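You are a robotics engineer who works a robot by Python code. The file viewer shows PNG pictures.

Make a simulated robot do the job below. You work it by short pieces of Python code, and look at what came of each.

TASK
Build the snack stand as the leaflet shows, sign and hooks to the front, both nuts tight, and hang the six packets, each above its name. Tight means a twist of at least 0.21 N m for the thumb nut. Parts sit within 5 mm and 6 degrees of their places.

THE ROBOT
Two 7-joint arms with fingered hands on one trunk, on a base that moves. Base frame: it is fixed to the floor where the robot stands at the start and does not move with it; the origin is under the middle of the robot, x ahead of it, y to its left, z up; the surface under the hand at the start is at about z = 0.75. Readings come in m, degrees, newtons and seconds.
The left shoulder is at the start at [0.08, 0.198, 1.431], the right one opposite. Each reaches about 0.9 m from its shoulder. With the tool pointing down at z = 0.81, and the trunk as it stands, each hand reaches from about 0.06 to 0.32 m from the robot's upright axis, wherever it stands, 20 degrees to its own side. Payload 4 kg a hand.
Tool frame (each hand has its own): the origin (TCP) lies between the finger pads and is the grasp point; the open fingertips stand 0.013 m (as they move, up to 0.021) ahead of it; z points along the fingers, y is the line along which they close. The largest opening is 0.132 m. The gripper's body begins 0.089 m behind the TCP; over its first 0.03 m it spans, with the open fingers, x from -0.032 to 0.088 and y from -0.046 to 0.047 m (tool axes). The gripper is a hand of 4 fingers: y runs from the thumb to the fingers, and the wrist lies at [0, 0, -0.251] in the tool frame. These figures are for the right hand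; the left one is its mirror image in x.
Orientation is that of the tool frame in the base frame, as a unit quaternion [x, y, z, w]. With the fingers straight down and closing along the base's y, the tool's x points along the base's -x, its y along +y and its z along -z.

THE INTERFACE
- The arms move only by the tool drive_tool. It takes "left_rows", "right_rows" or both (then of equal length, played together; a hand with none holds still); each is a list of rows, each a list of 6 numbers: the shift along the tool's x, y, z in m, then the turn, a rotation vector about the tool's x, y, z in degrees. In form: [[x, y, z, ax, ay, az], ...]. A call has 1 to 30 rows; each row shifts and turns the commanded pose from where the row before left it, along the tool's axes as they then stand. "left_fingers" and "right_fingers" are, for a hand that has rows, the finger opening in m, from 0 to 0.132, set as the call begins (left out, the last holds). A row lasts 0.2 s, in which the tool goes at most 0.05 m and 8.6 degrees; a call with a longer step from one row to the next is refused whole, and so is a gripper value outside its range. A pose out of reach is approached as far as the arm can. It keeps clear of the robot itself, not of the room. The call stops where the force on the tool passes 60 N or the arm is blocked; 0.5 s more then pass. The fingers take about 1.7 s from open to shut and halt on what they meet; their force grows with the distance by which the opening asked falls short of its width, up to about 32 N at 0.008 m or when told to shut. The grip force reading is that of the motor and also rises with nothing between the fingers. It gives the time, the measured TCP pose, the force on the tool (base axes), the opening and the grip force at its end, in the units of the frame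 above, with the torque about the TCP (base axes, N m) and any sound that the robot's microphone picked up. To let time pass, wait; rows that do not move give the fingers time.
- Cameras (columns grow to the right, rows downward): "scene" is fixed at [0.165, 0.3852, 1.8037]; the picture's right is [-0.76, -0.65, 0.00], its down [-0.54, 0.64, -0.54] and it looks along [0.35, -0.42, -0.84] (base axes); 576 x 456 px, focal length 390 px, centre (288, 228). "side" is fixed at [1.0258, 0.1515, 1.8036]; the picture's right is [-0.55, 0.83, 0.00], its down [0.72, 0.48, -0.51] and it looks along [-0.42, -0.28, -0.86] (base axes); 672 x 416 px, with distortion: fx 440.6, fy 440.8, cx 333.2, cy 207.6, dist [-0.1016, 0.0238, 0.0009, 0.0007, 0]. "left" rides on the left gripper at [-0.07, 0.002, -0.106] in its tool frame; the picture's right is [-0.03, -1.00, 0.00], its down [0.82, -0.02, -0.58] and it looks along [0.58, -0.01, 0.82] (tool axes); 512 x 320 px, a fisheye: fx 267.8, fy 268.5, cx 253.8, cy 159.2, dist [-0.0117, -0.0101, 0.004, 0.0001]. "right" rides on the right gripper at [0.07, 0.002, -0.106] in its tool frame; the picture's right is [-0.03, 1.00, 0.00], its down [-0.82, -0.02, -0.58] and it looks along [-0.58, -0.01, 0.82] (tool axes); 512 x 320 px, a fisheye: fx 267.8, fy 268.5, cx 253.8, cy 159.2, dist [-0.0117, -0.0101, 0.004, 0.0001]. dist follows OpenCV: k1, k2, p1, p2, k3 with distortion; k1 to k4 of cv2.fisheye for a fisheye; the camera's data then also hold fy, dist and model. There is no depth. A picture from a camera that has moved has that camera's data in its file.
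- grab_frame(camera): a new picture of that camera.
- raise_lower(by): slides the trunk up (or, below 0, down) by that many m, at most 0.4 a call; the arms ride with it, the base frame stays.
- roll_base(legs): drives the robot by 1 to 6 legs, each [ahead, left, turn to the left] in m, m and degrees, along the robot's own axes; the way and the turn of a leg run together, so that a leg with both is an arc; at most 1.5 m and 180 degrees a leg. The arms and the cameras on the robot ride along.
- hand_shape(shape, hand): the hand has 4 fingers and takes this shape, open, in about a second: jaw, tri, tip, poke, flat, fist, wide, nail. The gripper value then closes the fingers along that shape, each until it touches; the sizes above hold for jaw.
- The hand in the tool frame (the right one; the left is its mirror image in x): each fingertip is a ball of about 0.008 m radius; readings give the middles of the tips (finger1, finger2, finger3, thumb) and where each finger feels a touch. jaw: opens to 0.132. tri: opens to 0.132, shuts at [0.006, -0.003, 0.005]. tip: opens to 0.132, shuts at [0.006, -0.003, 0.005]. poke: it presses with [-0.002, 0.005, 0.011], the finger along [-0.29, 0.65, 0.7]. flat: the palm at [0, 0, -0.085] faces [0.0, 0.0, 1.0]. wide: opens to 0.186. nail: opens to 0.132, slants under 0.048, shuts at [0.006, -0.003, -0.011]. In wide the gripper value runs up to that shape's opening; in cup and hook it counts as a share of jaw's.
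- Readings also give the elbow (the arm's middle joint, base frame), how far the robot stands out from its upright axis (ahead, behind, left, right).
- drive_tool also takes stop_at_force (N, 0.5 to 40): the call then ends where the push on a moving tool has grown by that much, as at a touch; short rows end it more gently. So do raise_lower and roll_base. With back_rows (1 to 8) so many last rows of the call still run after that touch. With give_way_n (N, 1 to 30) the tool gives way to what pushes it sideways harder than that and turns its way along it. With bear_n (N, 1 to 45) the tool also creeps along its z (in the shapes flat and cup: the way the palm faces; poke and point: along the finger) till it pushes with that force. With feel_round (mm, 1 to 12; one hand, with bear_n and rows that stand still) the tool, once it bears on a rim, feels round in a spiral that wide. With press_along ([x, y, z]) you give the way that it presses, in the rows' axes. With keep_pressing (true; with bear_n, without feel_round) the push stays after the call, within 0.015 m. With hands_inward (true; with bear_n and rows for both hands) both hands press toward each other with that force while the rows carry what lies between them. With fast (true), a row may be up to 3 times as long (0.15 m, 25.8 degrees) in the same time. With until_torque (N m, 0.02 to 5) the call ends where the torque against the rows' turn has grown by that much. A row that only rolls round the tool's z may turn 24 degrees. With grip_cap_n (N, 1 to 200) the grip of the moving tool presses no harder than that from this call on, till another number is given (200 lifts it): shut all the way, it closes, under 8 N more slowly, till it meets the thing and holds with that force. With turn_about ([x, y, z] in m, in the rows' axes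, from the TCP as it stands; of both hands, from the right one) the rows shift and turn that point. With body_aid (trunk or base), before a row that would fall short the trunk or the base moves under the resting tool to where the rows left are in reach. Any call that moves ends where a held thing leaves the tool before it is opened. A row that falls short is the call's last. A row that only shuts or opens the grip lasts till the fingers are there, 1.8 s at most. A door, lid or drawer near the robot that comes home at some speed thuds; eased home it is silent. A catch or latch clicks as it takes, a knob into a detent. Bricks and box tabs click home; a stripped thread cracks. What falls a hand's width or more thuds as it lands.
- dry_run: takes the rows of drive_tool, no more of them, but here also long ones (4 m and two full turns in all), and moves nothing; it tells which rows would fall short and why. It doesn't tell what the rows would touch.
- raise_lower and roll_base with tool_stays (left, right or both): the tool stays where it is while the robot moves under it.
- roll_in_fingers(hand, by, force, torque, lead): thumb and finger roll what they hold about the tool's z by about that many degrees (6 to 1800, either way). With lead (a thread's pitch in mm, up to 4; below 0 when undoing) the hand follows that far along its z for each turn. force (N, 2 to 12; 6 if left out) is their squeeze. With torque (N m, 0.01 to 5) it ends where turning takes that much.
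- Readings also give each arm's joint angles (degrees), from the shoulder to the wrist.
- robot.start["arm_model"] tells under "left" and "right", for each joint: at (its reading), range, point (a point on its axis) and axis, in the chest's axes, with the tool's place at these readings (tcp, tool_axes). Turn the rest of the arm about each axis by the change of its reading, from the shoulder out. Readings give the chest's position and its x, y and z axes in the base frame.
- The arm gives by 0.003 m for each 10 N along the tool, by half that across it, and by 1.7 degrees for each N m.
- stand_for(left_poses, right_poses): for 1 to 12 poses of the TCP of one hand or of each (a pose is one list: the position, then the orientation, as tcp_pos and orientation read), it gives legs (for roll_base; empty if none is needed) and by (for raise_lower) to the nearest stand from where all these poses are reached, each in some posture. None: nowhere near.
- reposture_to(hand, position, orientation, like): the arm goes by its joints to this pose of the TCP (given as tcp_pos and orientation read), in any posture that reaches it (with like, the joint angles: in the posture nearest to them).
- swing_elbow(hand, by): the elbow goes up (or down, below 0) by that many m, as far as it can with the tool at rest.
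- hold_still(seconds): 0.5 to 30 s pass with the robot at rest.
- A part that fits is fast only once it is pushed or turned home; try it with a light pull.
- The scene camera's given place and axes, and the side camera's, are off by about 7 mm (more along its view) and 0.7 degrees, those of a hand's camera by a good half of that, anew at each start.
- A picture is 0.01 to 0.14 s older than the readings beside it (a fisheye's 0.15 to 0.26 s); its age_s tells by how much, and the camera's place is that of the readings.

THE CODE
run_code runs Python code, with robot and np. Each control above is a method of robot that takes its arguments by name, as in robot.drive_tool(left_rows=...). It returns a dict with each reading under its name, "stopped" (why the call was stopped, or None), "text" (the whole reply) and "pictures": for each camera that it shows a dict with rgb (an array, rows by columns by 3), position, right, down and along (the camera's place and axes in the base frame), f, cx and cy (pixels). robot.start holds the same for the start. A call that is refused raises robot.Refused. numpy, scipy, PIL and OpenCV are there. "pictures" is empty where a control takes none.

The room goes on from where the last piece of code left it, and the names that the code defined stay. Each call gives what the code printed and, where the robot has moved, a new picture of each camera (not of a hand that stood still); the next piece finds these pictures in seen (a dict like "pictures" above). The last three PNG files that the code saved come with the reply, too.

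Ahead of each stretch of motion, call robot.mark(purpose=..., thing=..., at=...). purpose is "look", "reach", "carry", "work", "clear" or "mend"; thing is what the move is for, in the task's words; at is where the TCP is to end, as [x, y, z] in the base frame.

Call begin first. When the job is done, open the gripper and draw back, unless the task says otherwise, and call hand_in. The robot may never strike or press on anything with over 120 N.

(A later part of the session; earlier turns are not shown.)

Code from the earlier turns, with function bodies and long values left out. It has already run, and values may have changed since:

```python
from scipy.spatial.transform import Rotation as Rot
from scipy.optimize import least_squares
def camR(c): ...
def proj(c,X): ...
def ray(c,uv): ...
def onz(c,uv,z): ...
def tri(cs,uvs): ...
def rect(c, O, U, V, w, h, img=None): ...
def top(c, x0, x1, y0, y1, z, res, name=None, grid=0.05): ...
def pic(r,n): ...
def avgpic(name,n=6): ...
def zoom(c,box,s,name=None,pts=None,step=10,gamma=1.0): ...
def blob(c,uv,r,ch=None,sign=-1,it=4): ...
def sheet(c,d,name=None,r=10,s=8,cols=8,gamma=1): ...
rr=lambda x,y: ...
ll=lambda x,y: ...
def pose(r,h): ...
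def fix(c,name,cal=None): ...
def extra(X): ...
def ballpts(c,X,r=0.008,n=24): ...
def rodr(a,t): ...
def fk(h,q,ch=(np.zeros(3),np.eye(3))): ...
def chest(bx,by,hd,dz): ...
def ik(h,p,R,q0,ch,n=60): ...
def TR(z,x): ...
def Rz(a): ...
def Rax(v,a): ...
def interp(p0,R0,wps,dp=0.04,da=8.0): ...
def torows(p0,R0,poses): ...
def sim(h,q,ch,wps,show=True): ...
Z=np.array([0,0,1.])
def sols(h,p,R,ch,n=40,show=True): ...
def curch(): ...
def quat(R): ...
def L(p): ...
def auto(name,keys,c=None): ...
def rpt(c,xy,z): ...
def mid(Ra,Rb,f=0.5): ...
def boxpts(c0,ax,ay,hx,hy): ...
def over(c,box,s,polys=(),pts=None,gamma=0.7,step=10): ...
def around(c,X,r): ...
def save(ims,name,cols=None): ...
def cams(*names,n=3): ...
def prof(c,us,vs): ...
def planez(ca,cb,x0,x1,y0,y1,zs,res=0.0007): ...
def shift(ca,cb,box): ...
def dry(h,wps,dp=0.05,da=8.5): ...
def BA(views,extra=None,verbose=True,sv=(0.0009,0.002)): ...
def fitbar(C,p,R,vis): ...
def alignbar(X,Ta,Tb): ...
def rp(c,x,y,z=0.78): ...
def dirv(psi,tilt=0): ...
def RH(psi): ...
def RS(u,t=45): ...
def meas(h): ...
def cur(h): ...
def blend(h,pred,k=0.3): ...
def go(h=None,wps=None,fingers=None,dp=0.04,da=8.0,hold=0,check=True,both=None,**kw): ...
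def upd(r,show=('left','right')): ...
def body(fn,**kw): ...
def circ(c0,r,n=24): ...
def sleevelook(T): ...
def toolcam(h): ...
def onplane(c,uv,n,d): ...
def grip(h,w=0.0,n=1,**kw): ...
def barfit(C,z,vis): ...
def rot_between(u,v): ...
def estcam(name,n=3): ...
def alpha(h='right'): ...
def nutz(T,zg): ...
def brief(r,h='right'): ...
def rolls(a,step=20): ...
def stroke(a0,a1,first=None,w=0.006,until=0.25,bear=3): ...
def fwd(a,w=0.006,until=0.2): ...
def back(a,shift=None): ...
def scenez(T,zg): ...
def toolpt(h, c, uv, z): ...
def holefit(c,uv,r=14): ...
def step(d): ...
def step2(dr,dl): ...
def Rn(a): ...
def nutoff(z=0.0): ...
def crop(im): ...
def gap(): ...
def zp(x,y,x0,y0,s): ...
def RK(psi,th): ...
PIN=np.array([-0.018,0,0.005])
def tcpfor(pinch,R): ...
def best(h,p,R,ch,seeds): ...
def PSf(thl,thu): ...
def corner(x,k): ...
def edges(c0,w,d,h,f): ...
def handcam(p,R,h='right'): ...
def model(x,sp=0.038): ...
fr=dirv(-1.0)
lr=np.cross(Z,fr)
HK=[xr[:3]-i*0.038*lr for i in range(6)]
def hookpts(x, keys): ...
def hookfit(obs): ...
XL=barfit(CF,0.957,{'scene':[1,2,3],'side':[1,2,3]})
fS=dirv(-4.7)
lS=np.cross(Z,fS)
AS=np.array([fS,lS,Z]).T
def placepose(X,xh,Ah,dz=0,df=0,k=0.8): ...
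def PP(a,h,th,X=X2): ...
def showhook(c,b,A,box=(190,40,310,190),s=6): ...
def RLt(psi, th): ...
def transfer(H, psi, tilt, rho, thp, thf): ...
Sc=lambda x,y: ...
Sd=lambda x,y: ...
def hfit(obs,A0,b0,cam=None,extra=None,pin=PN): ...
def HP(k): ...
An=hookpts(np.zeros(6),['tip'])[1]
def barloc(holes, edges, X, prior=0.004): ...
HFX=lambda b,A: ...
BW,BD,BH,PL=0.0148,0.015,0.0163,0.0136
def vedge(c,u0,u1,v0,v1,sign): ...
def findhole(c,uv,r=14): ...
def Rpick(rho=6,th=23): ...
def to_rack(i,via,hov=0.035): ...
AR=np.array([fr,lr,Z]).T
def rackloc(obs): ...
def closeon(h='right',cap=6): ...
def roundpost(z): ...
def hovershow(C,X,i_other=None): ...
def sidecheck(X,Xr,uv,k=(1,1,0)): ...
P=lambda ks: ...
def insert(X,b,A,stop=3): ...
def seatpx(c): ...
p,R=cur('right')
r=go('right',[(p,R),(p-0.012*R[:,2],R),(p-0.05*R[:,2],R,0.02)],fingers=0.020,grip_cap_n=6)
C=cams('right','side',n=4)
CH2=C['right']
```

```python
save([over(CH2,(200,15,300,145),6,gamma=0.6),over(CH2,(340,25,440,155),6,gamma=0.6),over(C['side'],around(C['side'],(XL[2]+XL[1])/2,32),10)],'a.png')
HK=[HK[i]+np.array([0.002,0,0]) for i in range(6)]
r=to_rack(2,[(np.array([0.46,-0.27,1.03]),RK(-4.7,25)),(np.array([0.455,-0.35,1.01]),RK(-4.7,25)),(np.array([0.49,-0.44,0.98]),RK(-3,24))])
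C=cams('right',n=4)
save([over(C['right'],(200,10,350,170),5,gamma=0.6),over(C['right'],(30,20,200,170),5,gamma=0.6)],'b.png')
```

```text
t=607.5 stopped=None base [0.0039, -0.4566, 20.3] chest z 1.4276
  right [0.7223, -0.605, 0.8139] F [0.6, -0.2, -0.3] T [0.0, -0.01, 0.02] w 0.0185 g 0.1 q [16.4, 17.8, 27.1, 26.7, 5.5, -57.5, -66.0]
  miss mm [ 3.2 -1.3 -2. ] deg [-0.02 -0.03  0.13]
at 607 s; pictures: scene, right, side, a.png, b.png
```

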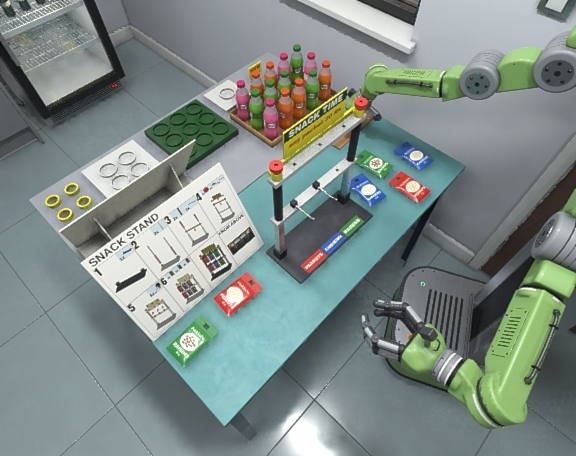

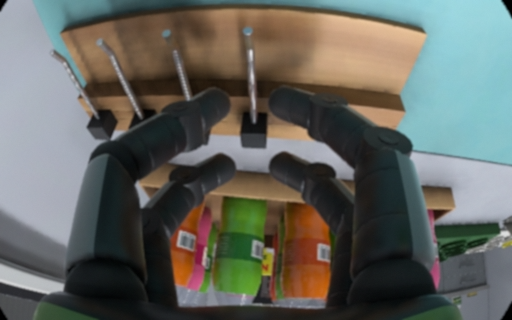

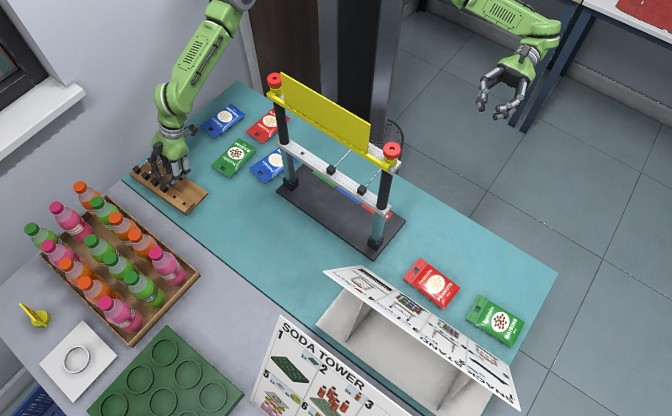

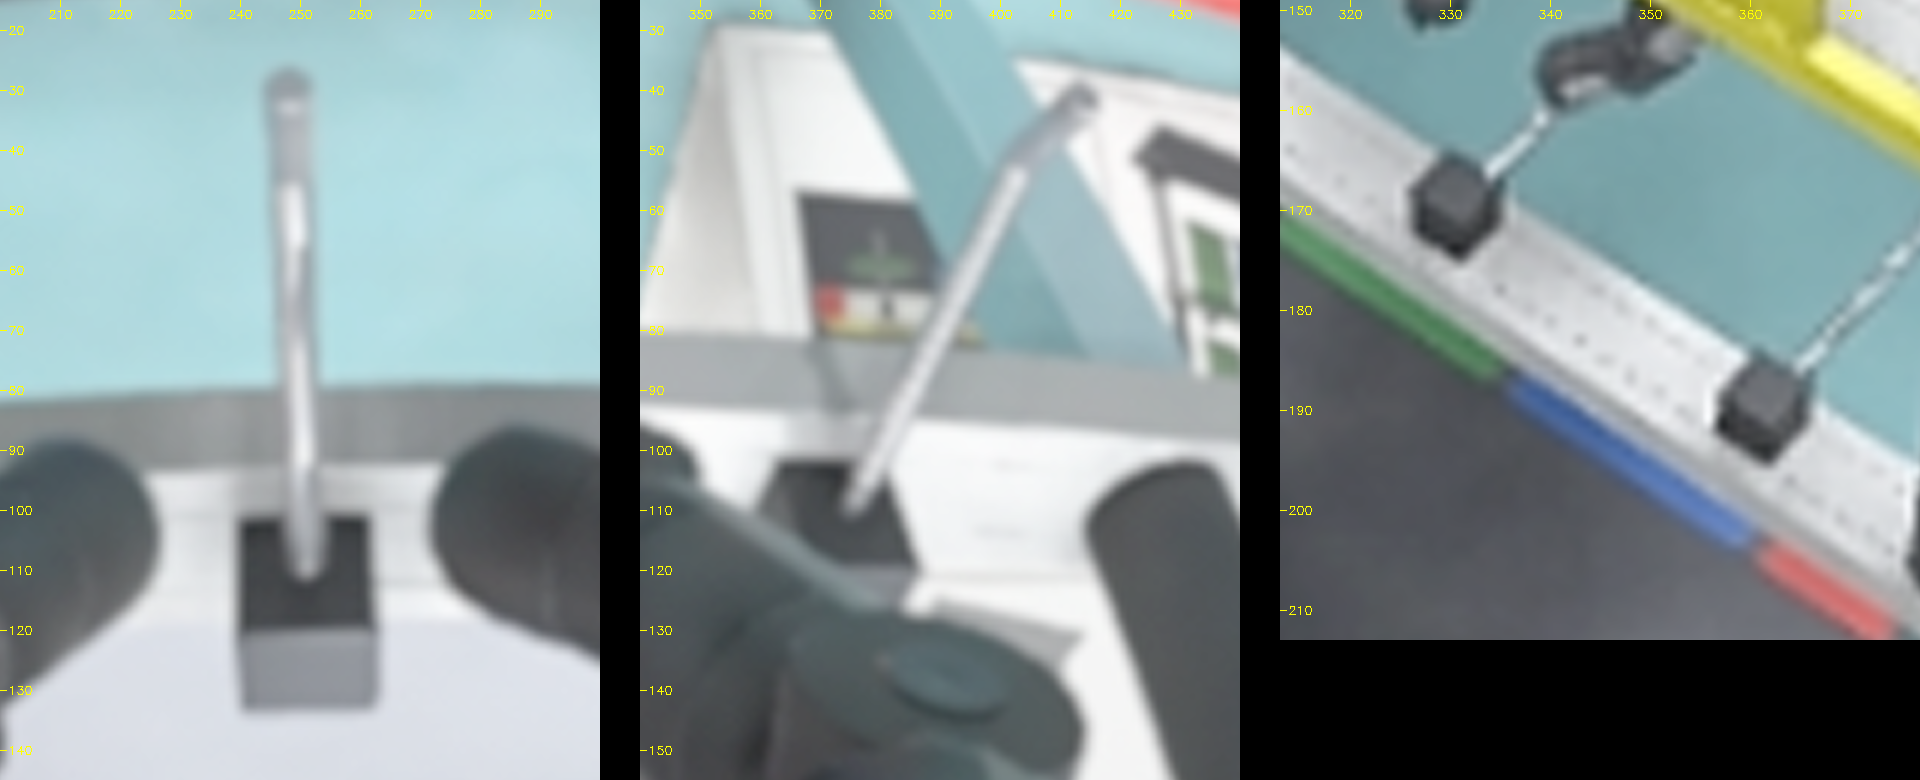

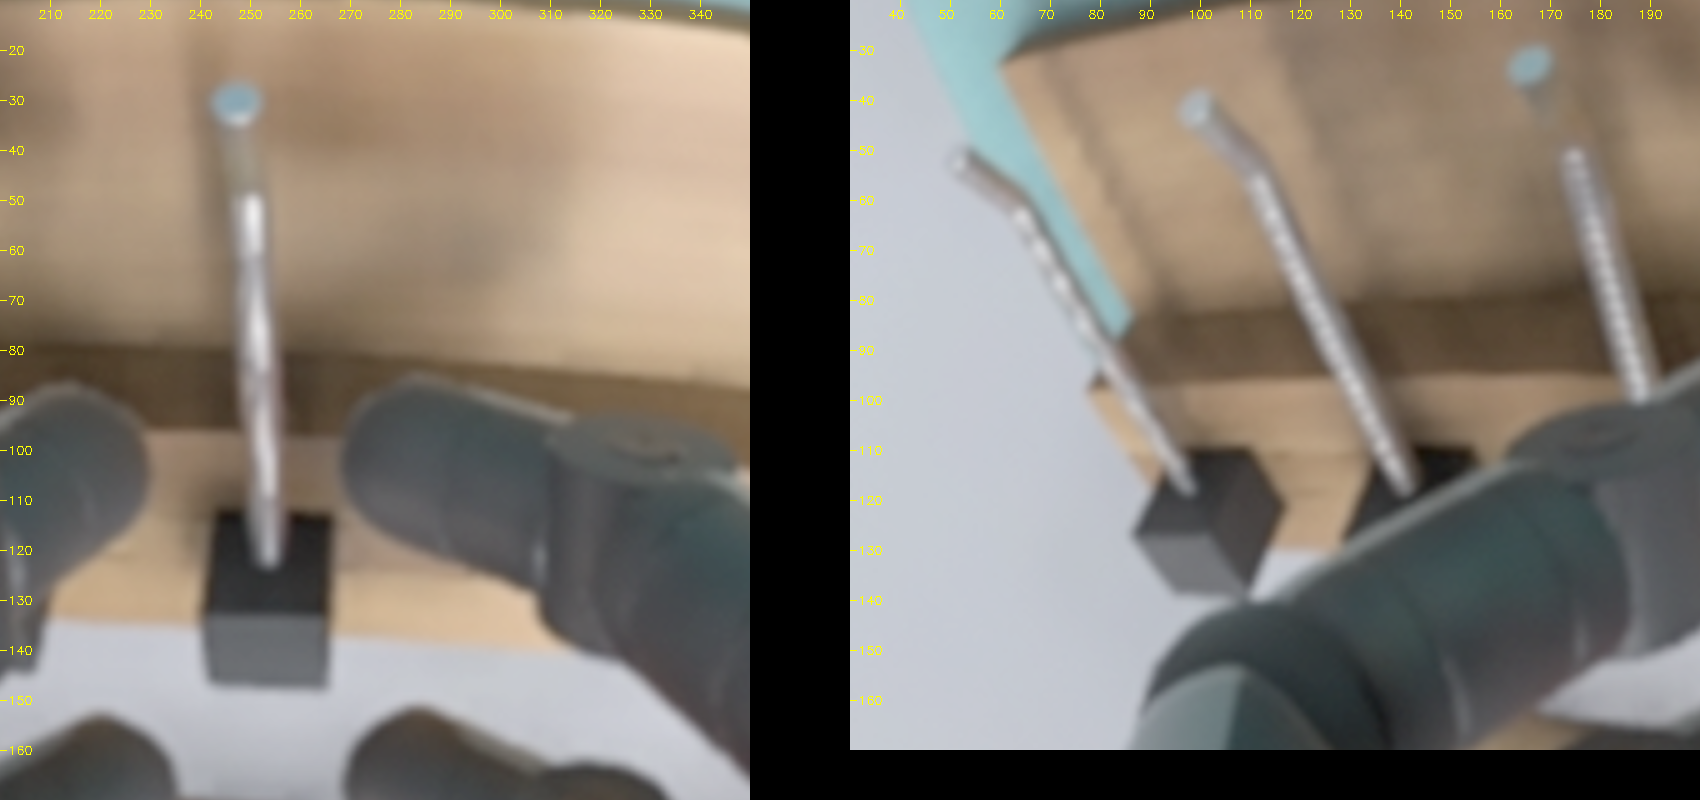

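```python
def pick(i,own,others,h=0.012,dl=0.0003):
    obs=[(i,k,v) for k,v in own.items() if k!='tip']+others
    HKr=rackloc(obs); p,R=cur('right')
    b1,A1=hfit(own,R.T@AR,R.T@(HKr[i]-p),pin=PIN); print('by size',np.round((p+R@b1-HKr[i])*1000,1))
    Bb=0.6*HKr[i]+0.4*(p+R@b1); g=Bb+h*Z+dl*lr-R@PIN
    r=go('right',[(g-0.012*R[:,2],R,0.013),(g,R,0.004)],stop_at_force=2.5); print(r.get('right_touch'))
    C=cams('right',n=4); save([over(C['right'],(200,30,300,200),6,gamma=0.6)],'b.png'); return C,A1
C,A1=pick(2,{(-1,-1,0):(243,112),(-1,1,0):(266.2,113),(-1,-1,1):(240.2,132.6),(-1,1,1):(265.5,133.2),(1,-1,1):(241.8,147.3),(1,1,1):(265.5,148),'tip':(247.3,30)},
 [(3,'tip',(166,33)),(4,'tip',(99.5,41.7)),(5,'tip',(52.3,52)),(5,(-1,1,0),(110,109.3)),(5,(1,1,0),(117.2,121.5)),(5,(-1,-1,1),(86.5,126.8)),(5,(-1,1,1),(101.3,126.6)),(5,(1,1,1),(109.8,139.3)),(5,(1,-1,1),(95.5,139))])
```

```text
rack shift [-2.8  1.5  1.7] [-0.03 -0.03 -0.11] res 0.9 0.37
b [-0.0113  0.0025  0.0469] rot (hook axes) [-1.4 -0.9  0.9] pinch [-9.6  0.9 41.4] res 0.3 wire angle 112.0
by size [ 0.3 -0.3  0. ]
t=609.9 stopped=None base [0.0039, -0.4566, 20.3] chest z 1.4276
  right [0.73, -0.6055, 0.784] F [-0.2, -0.4, -0.5] T [0.01, 0.0, -0.01] w 0.0185 g 0.0 q [16.5, 30.0, 13.2, 19.8, 1.2, -47.6, -67.0]
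  miss mm [-0.1  0.1 -2.1] deg [-0.01 -0.02  0.09]
None
at 610 s; pictures: scene, right, side, b.png
```

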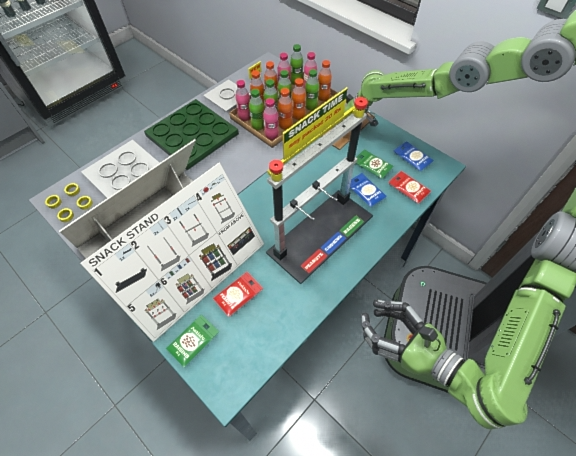

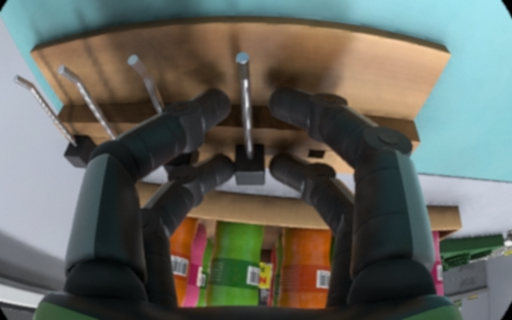

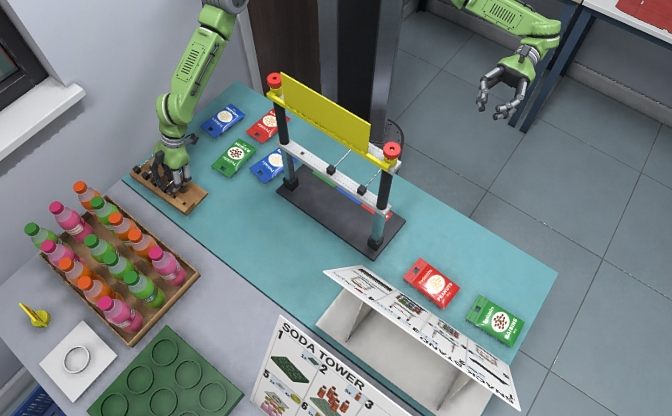

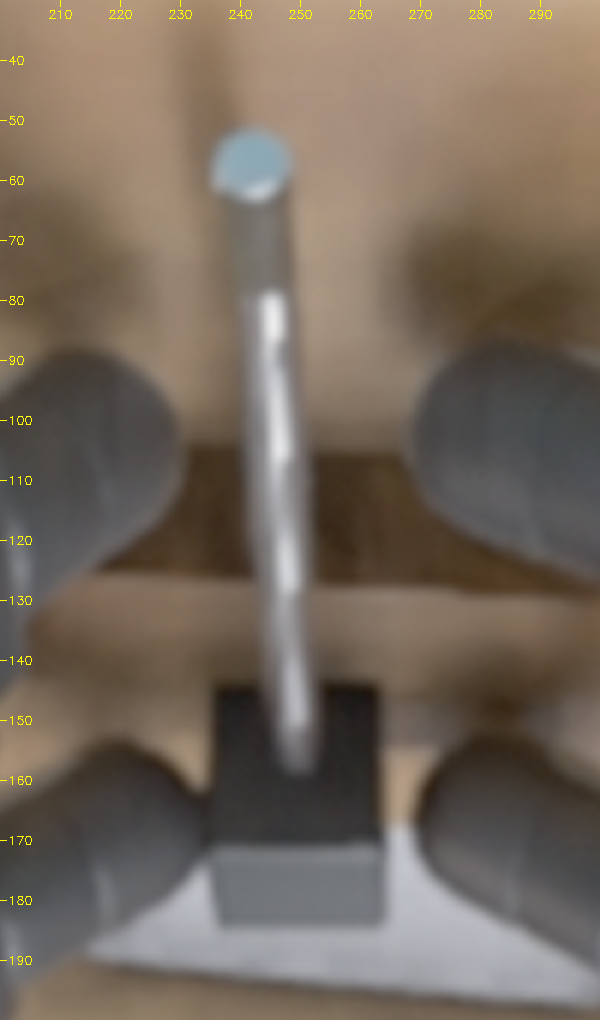

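```python
b1,A1=hfit({(-1,-1,0):(236,144.3),(-1,1,0):(263.3,144),(-1,-1,1):(235,171),(-1,1,1):(264,171),(1,-1,1):(236.7,184.4),(1,1,1):(264.3,184.3),'tip':(242,57.3)},A1,np.array([-0.014,0,0.015]),pin=PIN)
p,R=cur('right'); hc=handcam(p,R); uh=findhole(C['right'],(316,154),12); print(uh)
if uh is not None:
    Bw=p+R@b1; Ph=onplane(hc,[uh],fr,fr@Bw)[0]; print('rack hole rel. block bottom',np.round(AR.T@(Ph-Bw)*1000,1))
pin_=A1.T@(PIN-b1)
assert abs(pin_[0])<0.004 and 0.008<pin_[2]<0.0128
r=closeon()
p,R=cur('right')
robot.mark(purpose='carry',thing='hook 3 to the lower bar, right hole',at=[0.522,-0.266,0.969])
r=go('right',[(p+0.016*Z,R,0.005),(p+0.035*Z,R,0.012)],stop_at_force=5); print(r['right_fingertips'])
C=cams('right',n=4)
save([over(C['right'],(200,30,300,200),6,gamma=0.6)],'b.png')
```

```text
b [-0.0151 -0.0004  0.0162] rot (hook axes) [-3.8  1.1 -0.8] pinch [-1.8  0.6 11.4] res 0.43 wire angle 113.2
[315.1504049  152.80650471]
rack hole rel. block bottom [ 0.  36.5 -2.3]
t=611.7 stopped=None base [0.0039, -0.4566, 20.3] chest z 1.4276
  g 6.2 [[0.018, 0.0062, 0.0057], [-0.0176, 0.0127, 0.0043], [-0.0181, -0.0136, 0.0045], [0.0192, -0.0064, 0.0048]] [None, [-0.0179, 0.0084, 0.0057], [-0.0189, -0.0074, 0.0046], None] [-0.01, -0.28, 0.15]
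t=613.9 stopped=None base [0.0039, -0.4566, 20.3] chest z 1.4276
  right [0.7301, -0.605, 0.8206] F [0.2, -0.5, 0.4] T [-0.03, -0.01, -0.03] w 0.001 g 6.1 q [16.5, 19.6, 26.9, 25.4, 5.8, -57.9, -66.1]
  * right_touch [None, [-0.0178, 0.0083, 0.0055], [-0.0191, -0.0078, 0.0051], None]
  miss mm [0.  0.6 0.2] deg [-0.01 -0.01  0.06]
[[0.018, 0.0062, 0.0057], [-0.0176, 0.0127, 0.0043], [-0.0181, -0.0136, 0.0045], [0.0192, -0.0064, 0.0048]]
at 614 s; pictures: scene, right, side, b.png
```

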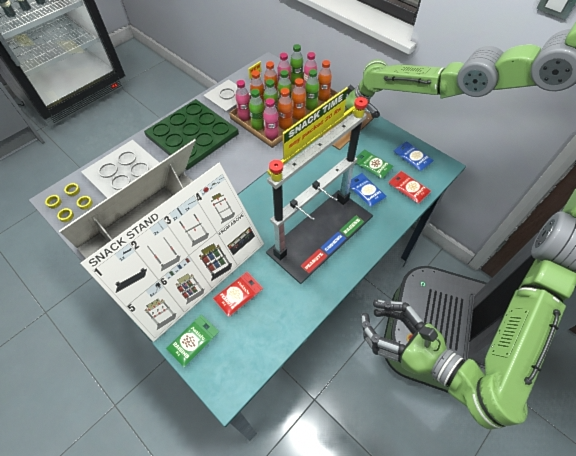

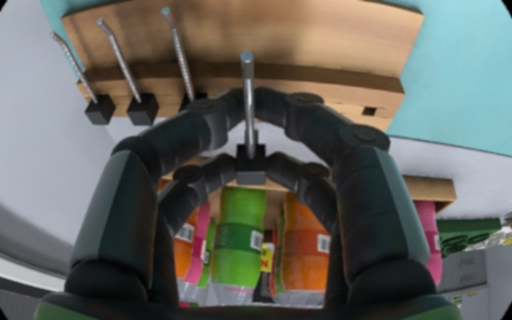

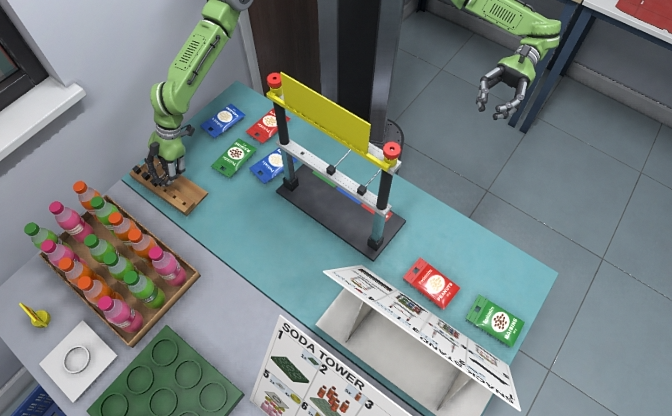

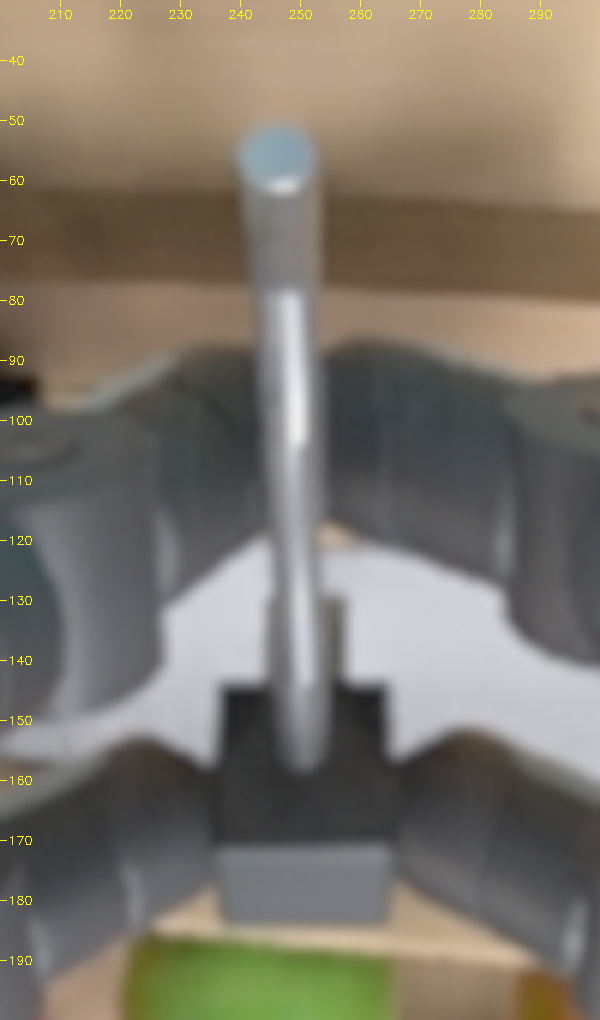

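```python
bh,Ah=hfit({(-1,-1,0):(236.7,144.3),(-1,1,0):(264.8,144),(-1,-1,1):(236,171),(-1,1,1):(265.3,170.8),(1,-1,1):(237.4,184.3),(1,1,1):(264.7,184.2),'tip':(246.2,56.3)},An,np.array([-0.012,0,0.015]),pin=PIN,extra=HFX)
p,R=cur('right')
pB,RB=placepose(XL[3]+[0.0,0.001,0.0015]-0.010*lS,bh,Ah,0.008,-0.015)
r=go('right',[(np.array([0.62,-0.53,0.88]),mid(R,RB,0.5),0.032)]+roundpost(0.995)+[(pB-0.033*fS-0.008*lS+0.003*Z,RB,0.03),(pB,RB,0.016)]); print(r['right_fingertips'])
C=cams('right','side',n=5)
save([over(C['right'],(200,35,300,195),6,gamma=0.6),over(C['right'],(350,50,470,180),5,gamma=0.7),over(C['side'],around(C['side'],XL[3]+0.022*Z,13),24,gamma=0.6,step=5)],'b.png')
```

```text
b [-0.0147  0.      0.0157] rot (hook axes) [ 0.6 -1.8 -0.7] pinch [-1.2  0.1 11.1] res 0.32 wire angle 113.2
t=619.3 stopped=None base [0.0039, -0.4566, 20.3] chest z 1.4267
  right [0.5046, -0.2761, 0.9917] F [-0.1, 0.4, -0.2] T [-0.02, 0.02, -0.02] w 0.001 g 6.0 q [-33.2, -13.5, 70.5, 43.7, 14.0, -106.6, 0.0]
  * right_touch [None, [-0.0179, 0.0081, 0.0054], [-0.019, -0.0088, 0.005], None]
  miss mm [-0.1 -1.9  1.4] deg [0.16 0.08 0.07]
[[0.018, 0.0062, 0.0057], [-0.0176, 0.0127, 0.0043], [-0.0181, -0.0136, 0.0045], [0.0192, -0.0064, 0.0048]]
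at 619 s; pictures: scene, right, side, b.png
```

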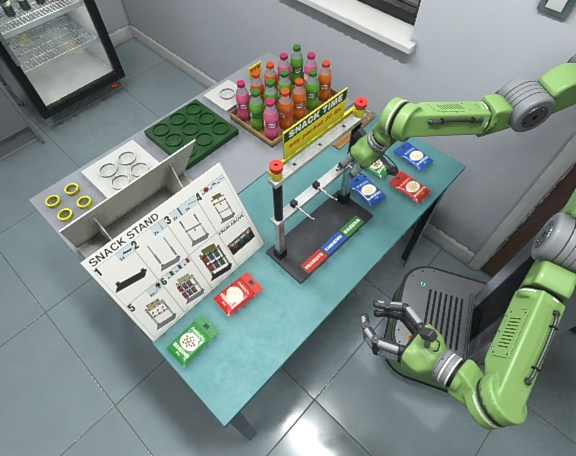

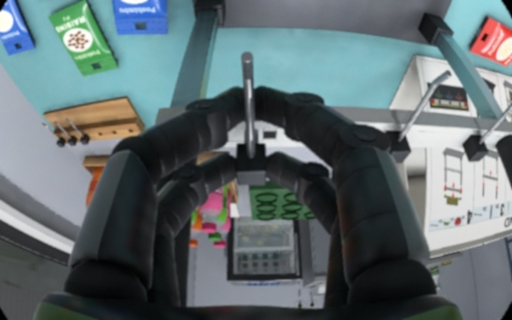

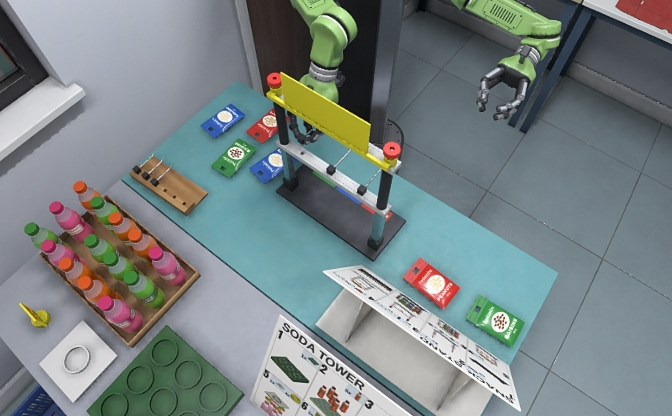

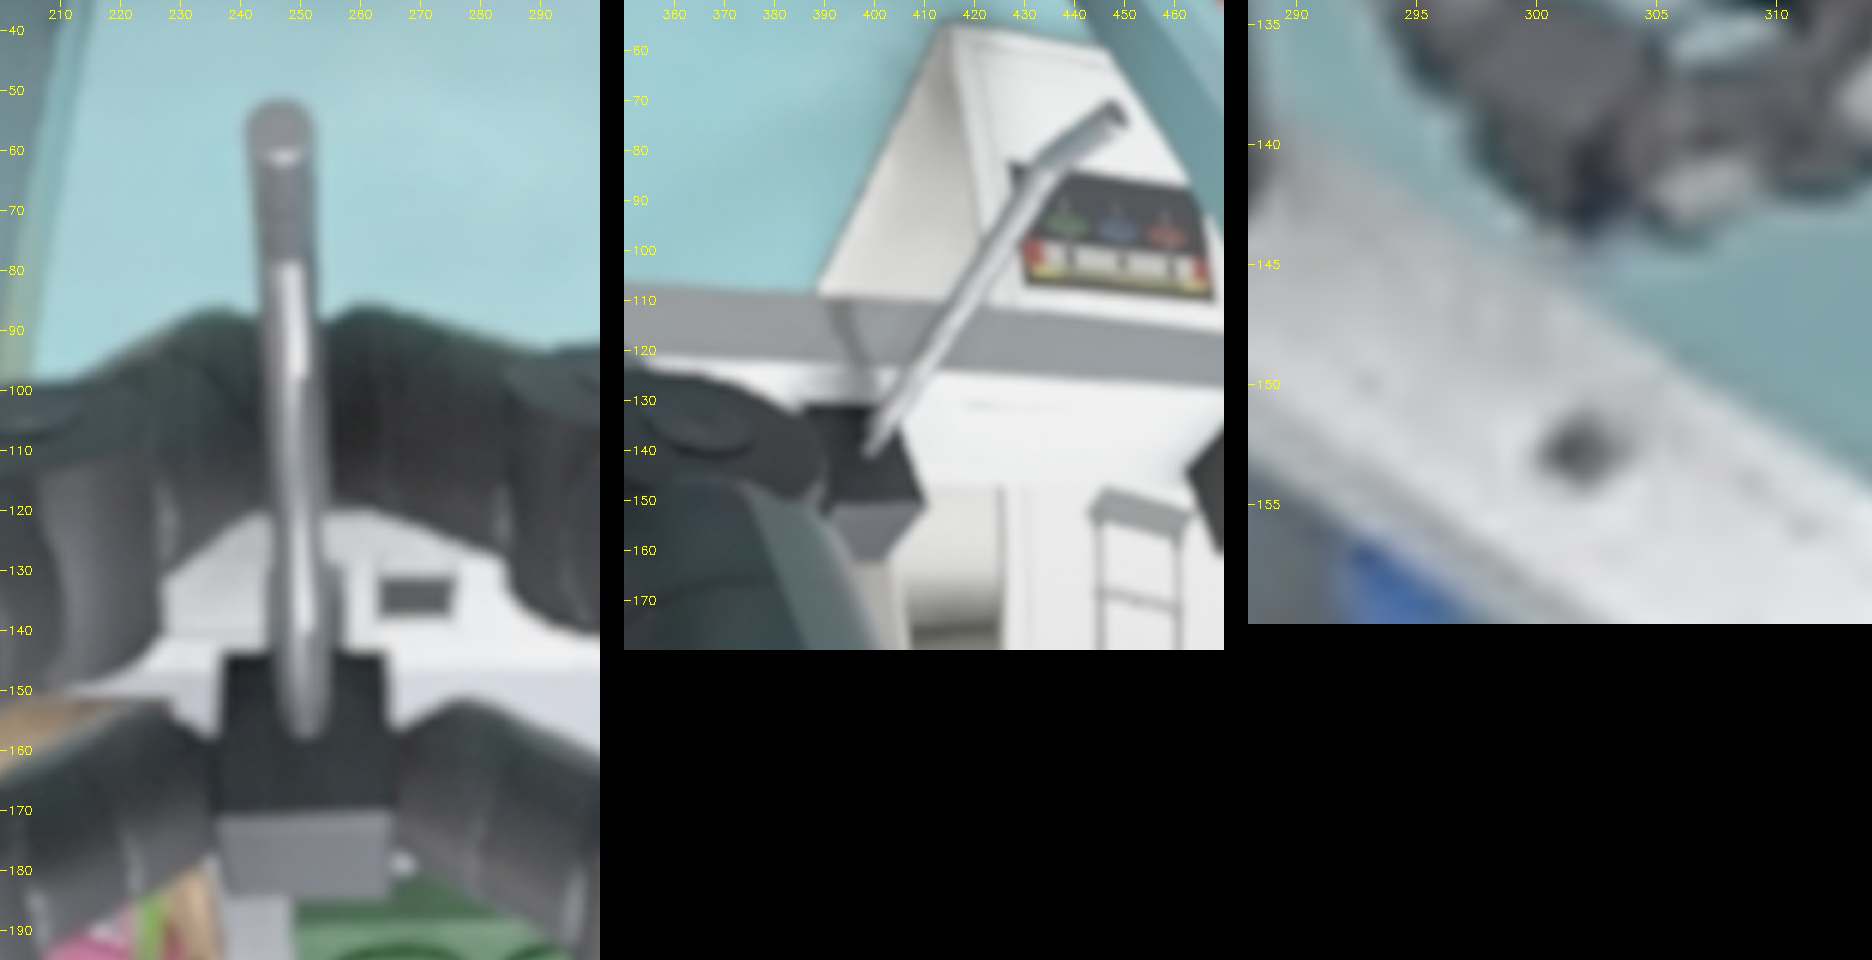

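```python
def barloc(holes,edges,X,prior=0.004,pts=()):
    p,R=cur('right'); off={'fb':(-0.014,-0.012),'ft':(-0.014,0),'bt':(0.014,0)}
    def res(x):
        hc=handcam(p,Rot.from_rotvec(x[3:]).as_matrix()@R); o=[]
        for i,uv in holes.items(): o+=list((proj(hc,X[i]+x[:3]-0.0003*Z)[0]-uv)/0.3)
        for i,k,uv in pts: o+=list((proj(hc,X[i]+x[:3]+0.0012*Z+AS@HP(k))[0]-uv)/0.8)
        for k,uv in edges:
            s=np.linspace(-0.17,0.17,69); P=proj(hc,X[2]+x[:3]+off[k][0]*fS+off[k][1]*Z+s[:,None]*lS); i=np.argsort(P[:,0]); o.append((np.interp(uv[0],P[i,0],P[i,1])-uv[1])/0.5)
        return np.r_[o,x[:3]/prior,x[3:]/0.004]
    o=least_squares(res,np.zeros(6),x_scale=0.001); sd_=np.sqrt(np.diag(np.linalg.inv(o.jac.T@o.jac)))
    Rt=Rot.from_rotvec(o.x[3:]).as_matrix(); out_=np.array([p+Rt.T@(x_+o.x[:3]-p) for x_ in X])
    print('shift mm',np.round(o.x[:3]*1000,1),'sd',np.round(sd_[:3]*1000,1),'rot',np.round(np.degrees(o.x[3:]),2),'res',np.round(o.fun[:-6],1)); return out_
c=C['right']
bh,Ah=hfit({(-1,-1,0):(236.8,143.8),(-1,1,0):(264.6,143.5),(-1,-1,1):(236,170.8),(-1,1,1):(265.3,170.2),(1,-1,1):(237.4,184.4),(1,1,1):(264.8,184.2),'tip':(246.6,56.8)},An,bh,pin=PIN,extra=HFX)
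Xr_=barloc({3:(269.4,134.6)},[('bt',(280,146.7)),('ft',vedge(c,435,445,120,130,1)),('fb',vedge(c,360,380,103,112,-1)),('bt',(415,147.3))],XL,pts=[(2,(-1,1,1),(411,151)),(2,(-1,1,0),(404.5,131)),(2,(1,1,1),(402,162.3))])
p,R=cur('right'); hc=handcam(p,R)
db=sidecheck(XL[3],Xr_[3],(302.3,144.5))
P=lambda ks: np.array([p+R@(bh+Ah@HP(k)) for k in ks])+(XL[3]-Xr_[3])
save([over(C['side'],around(C['side'],XL[3]+0.025*Z,14),28,gamma=0.5,step=5,polys=[P([(1,1,0),(1,-1,0),(-1,-1,0),(-1,1,0)]),P([(1,1,1),(1,-1,1),(-1,-1,1),(-1,1,1)]),boxpts(XL[3],fS,lS,0.004,0.004)])],'a.png')
if np.linalg.norm(db)<0.003:
    r=insert(Xr_[3],bh+0.5*db,Ah)
    C=cams('right',n=3); print('seat px',seatpx(C['right'])); save([over(C['right'],(200,35,300,195),5,gamma=0.6)],'b.png')
```

```text
b [-0.0146 -0.      0.0158] rot (hook axes) [ 0.3 -1.5 -0.8] pinch [-1.2  0.1 11.3] res 0.49 wire angle 113.5
shift mm [0.1 1.9 1. ] sd [0.7 0.3 0.5] rot [-0.01  0.02  0.01] res [-0.3 -0.6  0.6 -0.3  0.1  0.1  0.4 -0.2 -0.  -0.3  2.6 -1.1]
along ray mm 0.0 res 0.33 pred [302.  144.3]
t=621.6 stopped=stopped in row 8 (right hand): the force on the tool changed by as much as was asked; the  base [0.0039, -0.4566, 20.3] chest z 1.4267
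  right [0.5221, -0.2636, 0.9809] F [-0.9, -0.1, 0.5] T [0.0, -0.01, -0.05] w 0.0011 g 5.8 q [-32.4, -8.0, 66.2, 40.4, 12.4, -103.1, -1.6]
  * right_touch [None, [-0.0184, 0.0061, 0.006], [-0.0181, -0.0088, 0.0056], None]
  miss mm [ 1.5  1.  13.6] deg [ 0.19 -0.01 -0.07]
peg depth mm 2.0
seat px 3.0
at 622 s; pictures: scene, right, side, a.png, b.png
```

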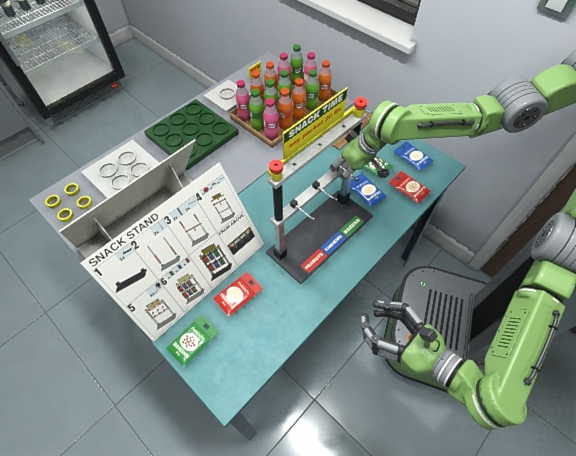

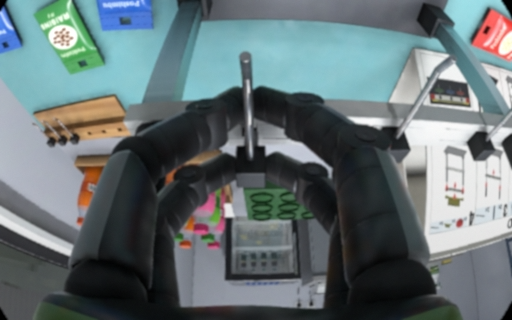

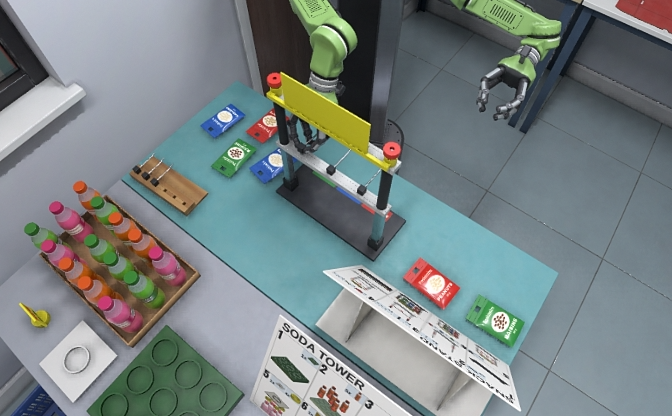

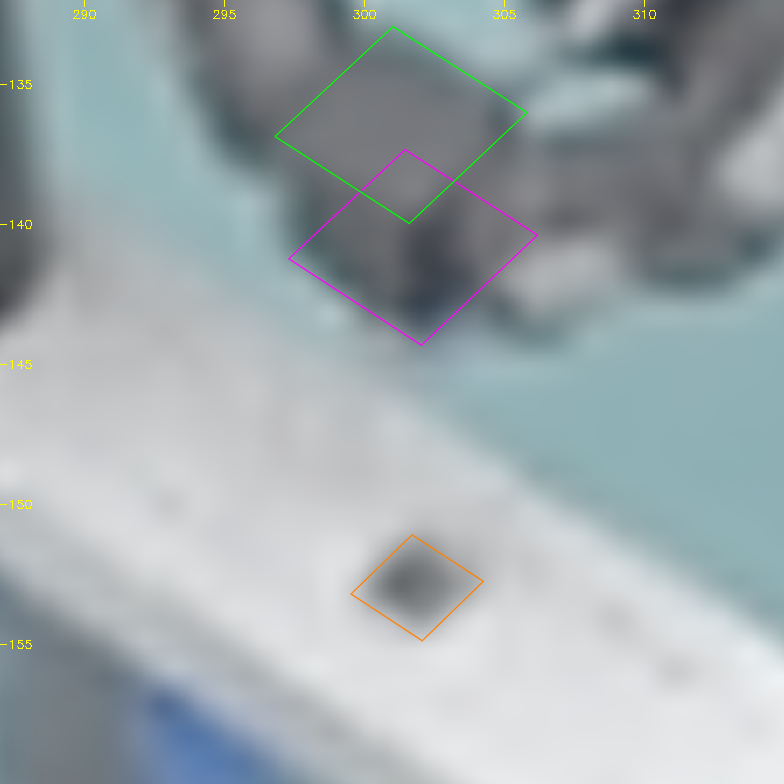

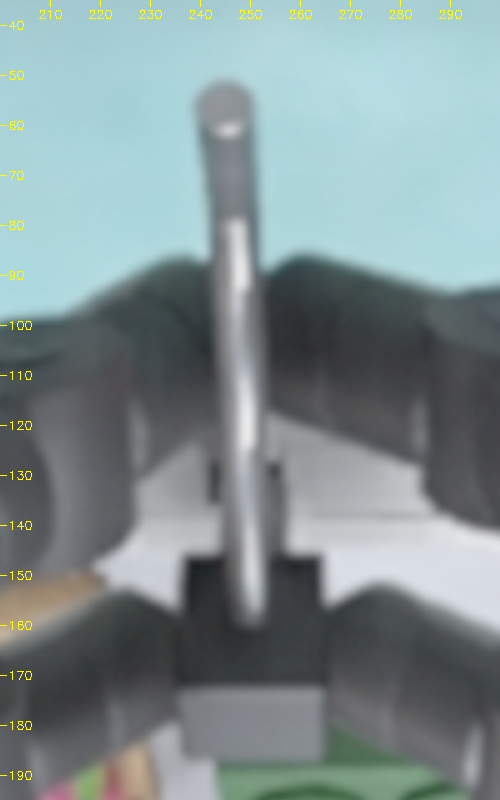

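```python
def nudge(df,dl):
    p,R=cur('right'); d=df*fS+dl*lS; z0=meas('right')[0][2]
    r=go('right',[(p+0.0006*Z+d,R,0.003),(p+d-0.0145*Z,R,0.0025)],stop_at_force=3.5); print('sank mm',round((z0-r['right_tcp_pos'][2])*1000,1))
    C=cams('right',n=3); print('seat px',seatpx(C['right'])); save([over(C['right'],(200,35,300,195),5,gamma=0.6)],'b.png'); return r,C
r,C=nudge(-0.0017,-0.001)
```

```text
t=623.5 stopped=None base [0.0039, -0.4566, 20.3] chest z 1.4268
  right [0.5206, -0.2646, 0.9688] F [0.3, 0.5, 1.7] T [-0.02, 0.0, -0.01] w 0.0011 g 5.6 q [-32.5, -8.1, 64.8, 40.3, 11.3, -100.9, -2.0]
  * right_touch [None, [-0.018, 0.0079, 0.0051], [-0.018, -0.0085, 0.0046], None]
  miss mm [ 0.3 -0.1  2.4] deg [-0.04 -0.11  0.05]
sank mm 12.1
seat px 6.93
at 624 s; pictures: scene, right, side, b.png
```

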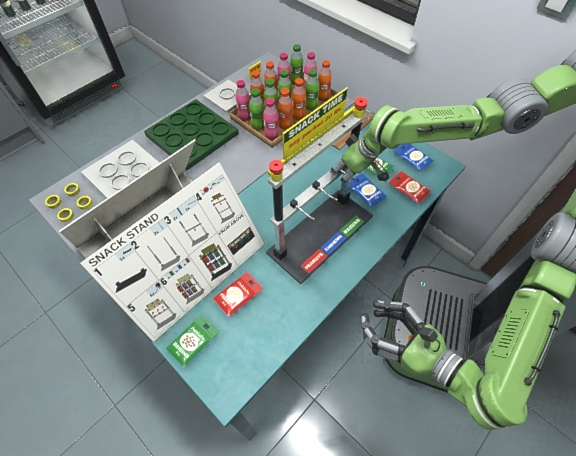

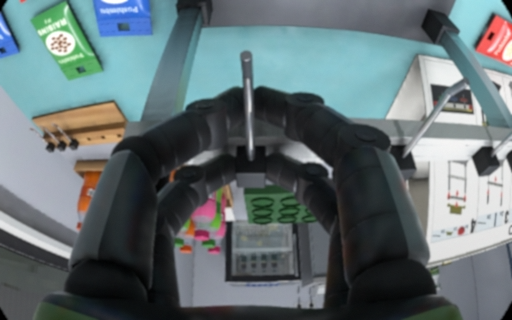

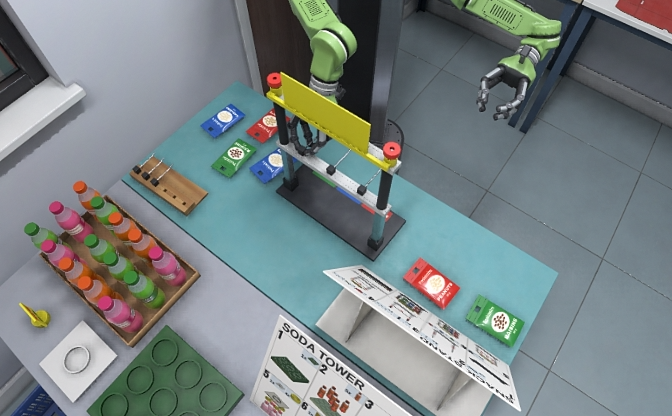

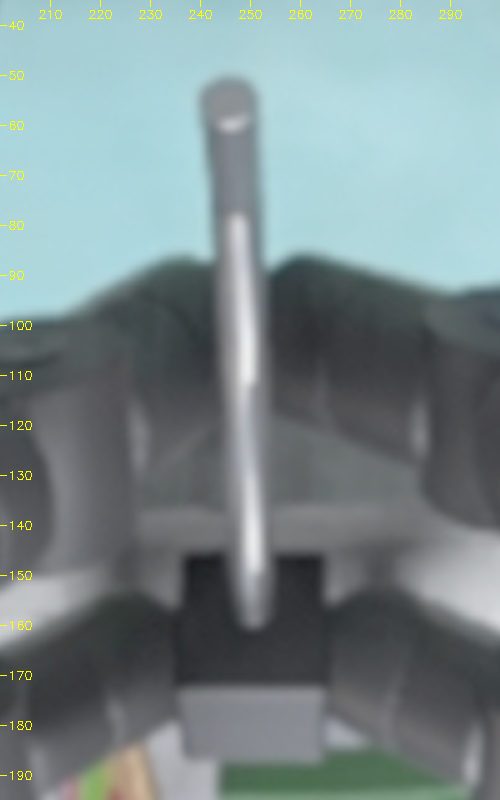

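```python
def release(name):
    p,R=cur('right'); robot.mark(purpose='clear',thing=name,at=[float(v) for v in p-0.05*R[:,2]])
    r=go('right',[(p,R),(p-0.012*R[:,2],R),(p-0.05*R[:,2],R,0.02)],fingers=0.020,grip_cap_n=6)
    return cams('right','side',n=3)
C=release('hook 3'); i_a=over(C['right'],(200,15,300,145),5,gamma=0.6)
r=to_rack(3,[(np.array([0.465,-0.285,1.025]),RK(-4.7,25)),(np.array([0.46,-0.36,1.01]),RK(-4.7,25)),(np.array([0.495,-0.45,0.98]),RK(-3,24))])
C=cams('right',n=4)
save([over(C['right'],(200,10,320,170),5,gamma=0.6),over(C['right'],(80,20,200,170),5,gamma=0.6),i_a],'b.png')
```

```text
t=625.4 stopped=None base [0.0039, -0.4566, 20.3] chest z 1.4267
  right [0.4986, -0.2636, 1.014] F [0.3, -0.6, -0.3] T [-0.01, -0.05, 0.01] w 0.0182 g 0.1 q [-34.8, -12.6, 72.9, 42.9, 15.3, -110.0, 2.3]
  miss mm [-1.7 -0.7  1.1] deg [ 0.08 -0.08  0.06]
t=629.1 stopped=None base [0.0039, -0.4566, 20.3] chest z 1.4263
  right [0.7175, -0.6439, 0.8119] F [-0.3, -0.3, 0.1] T [-0.01, -0.01, -0.01] w 0.0159 g 0.1 q [21.1, 15.0, 30.6, 26.9, 8.2, -58.1, -71.5]
  miss mm [-1.  -2.2 -4. ] deg [ 0.27  0.29 -0.18]
at 629 s; pictures: scene, right, side, b.png
```

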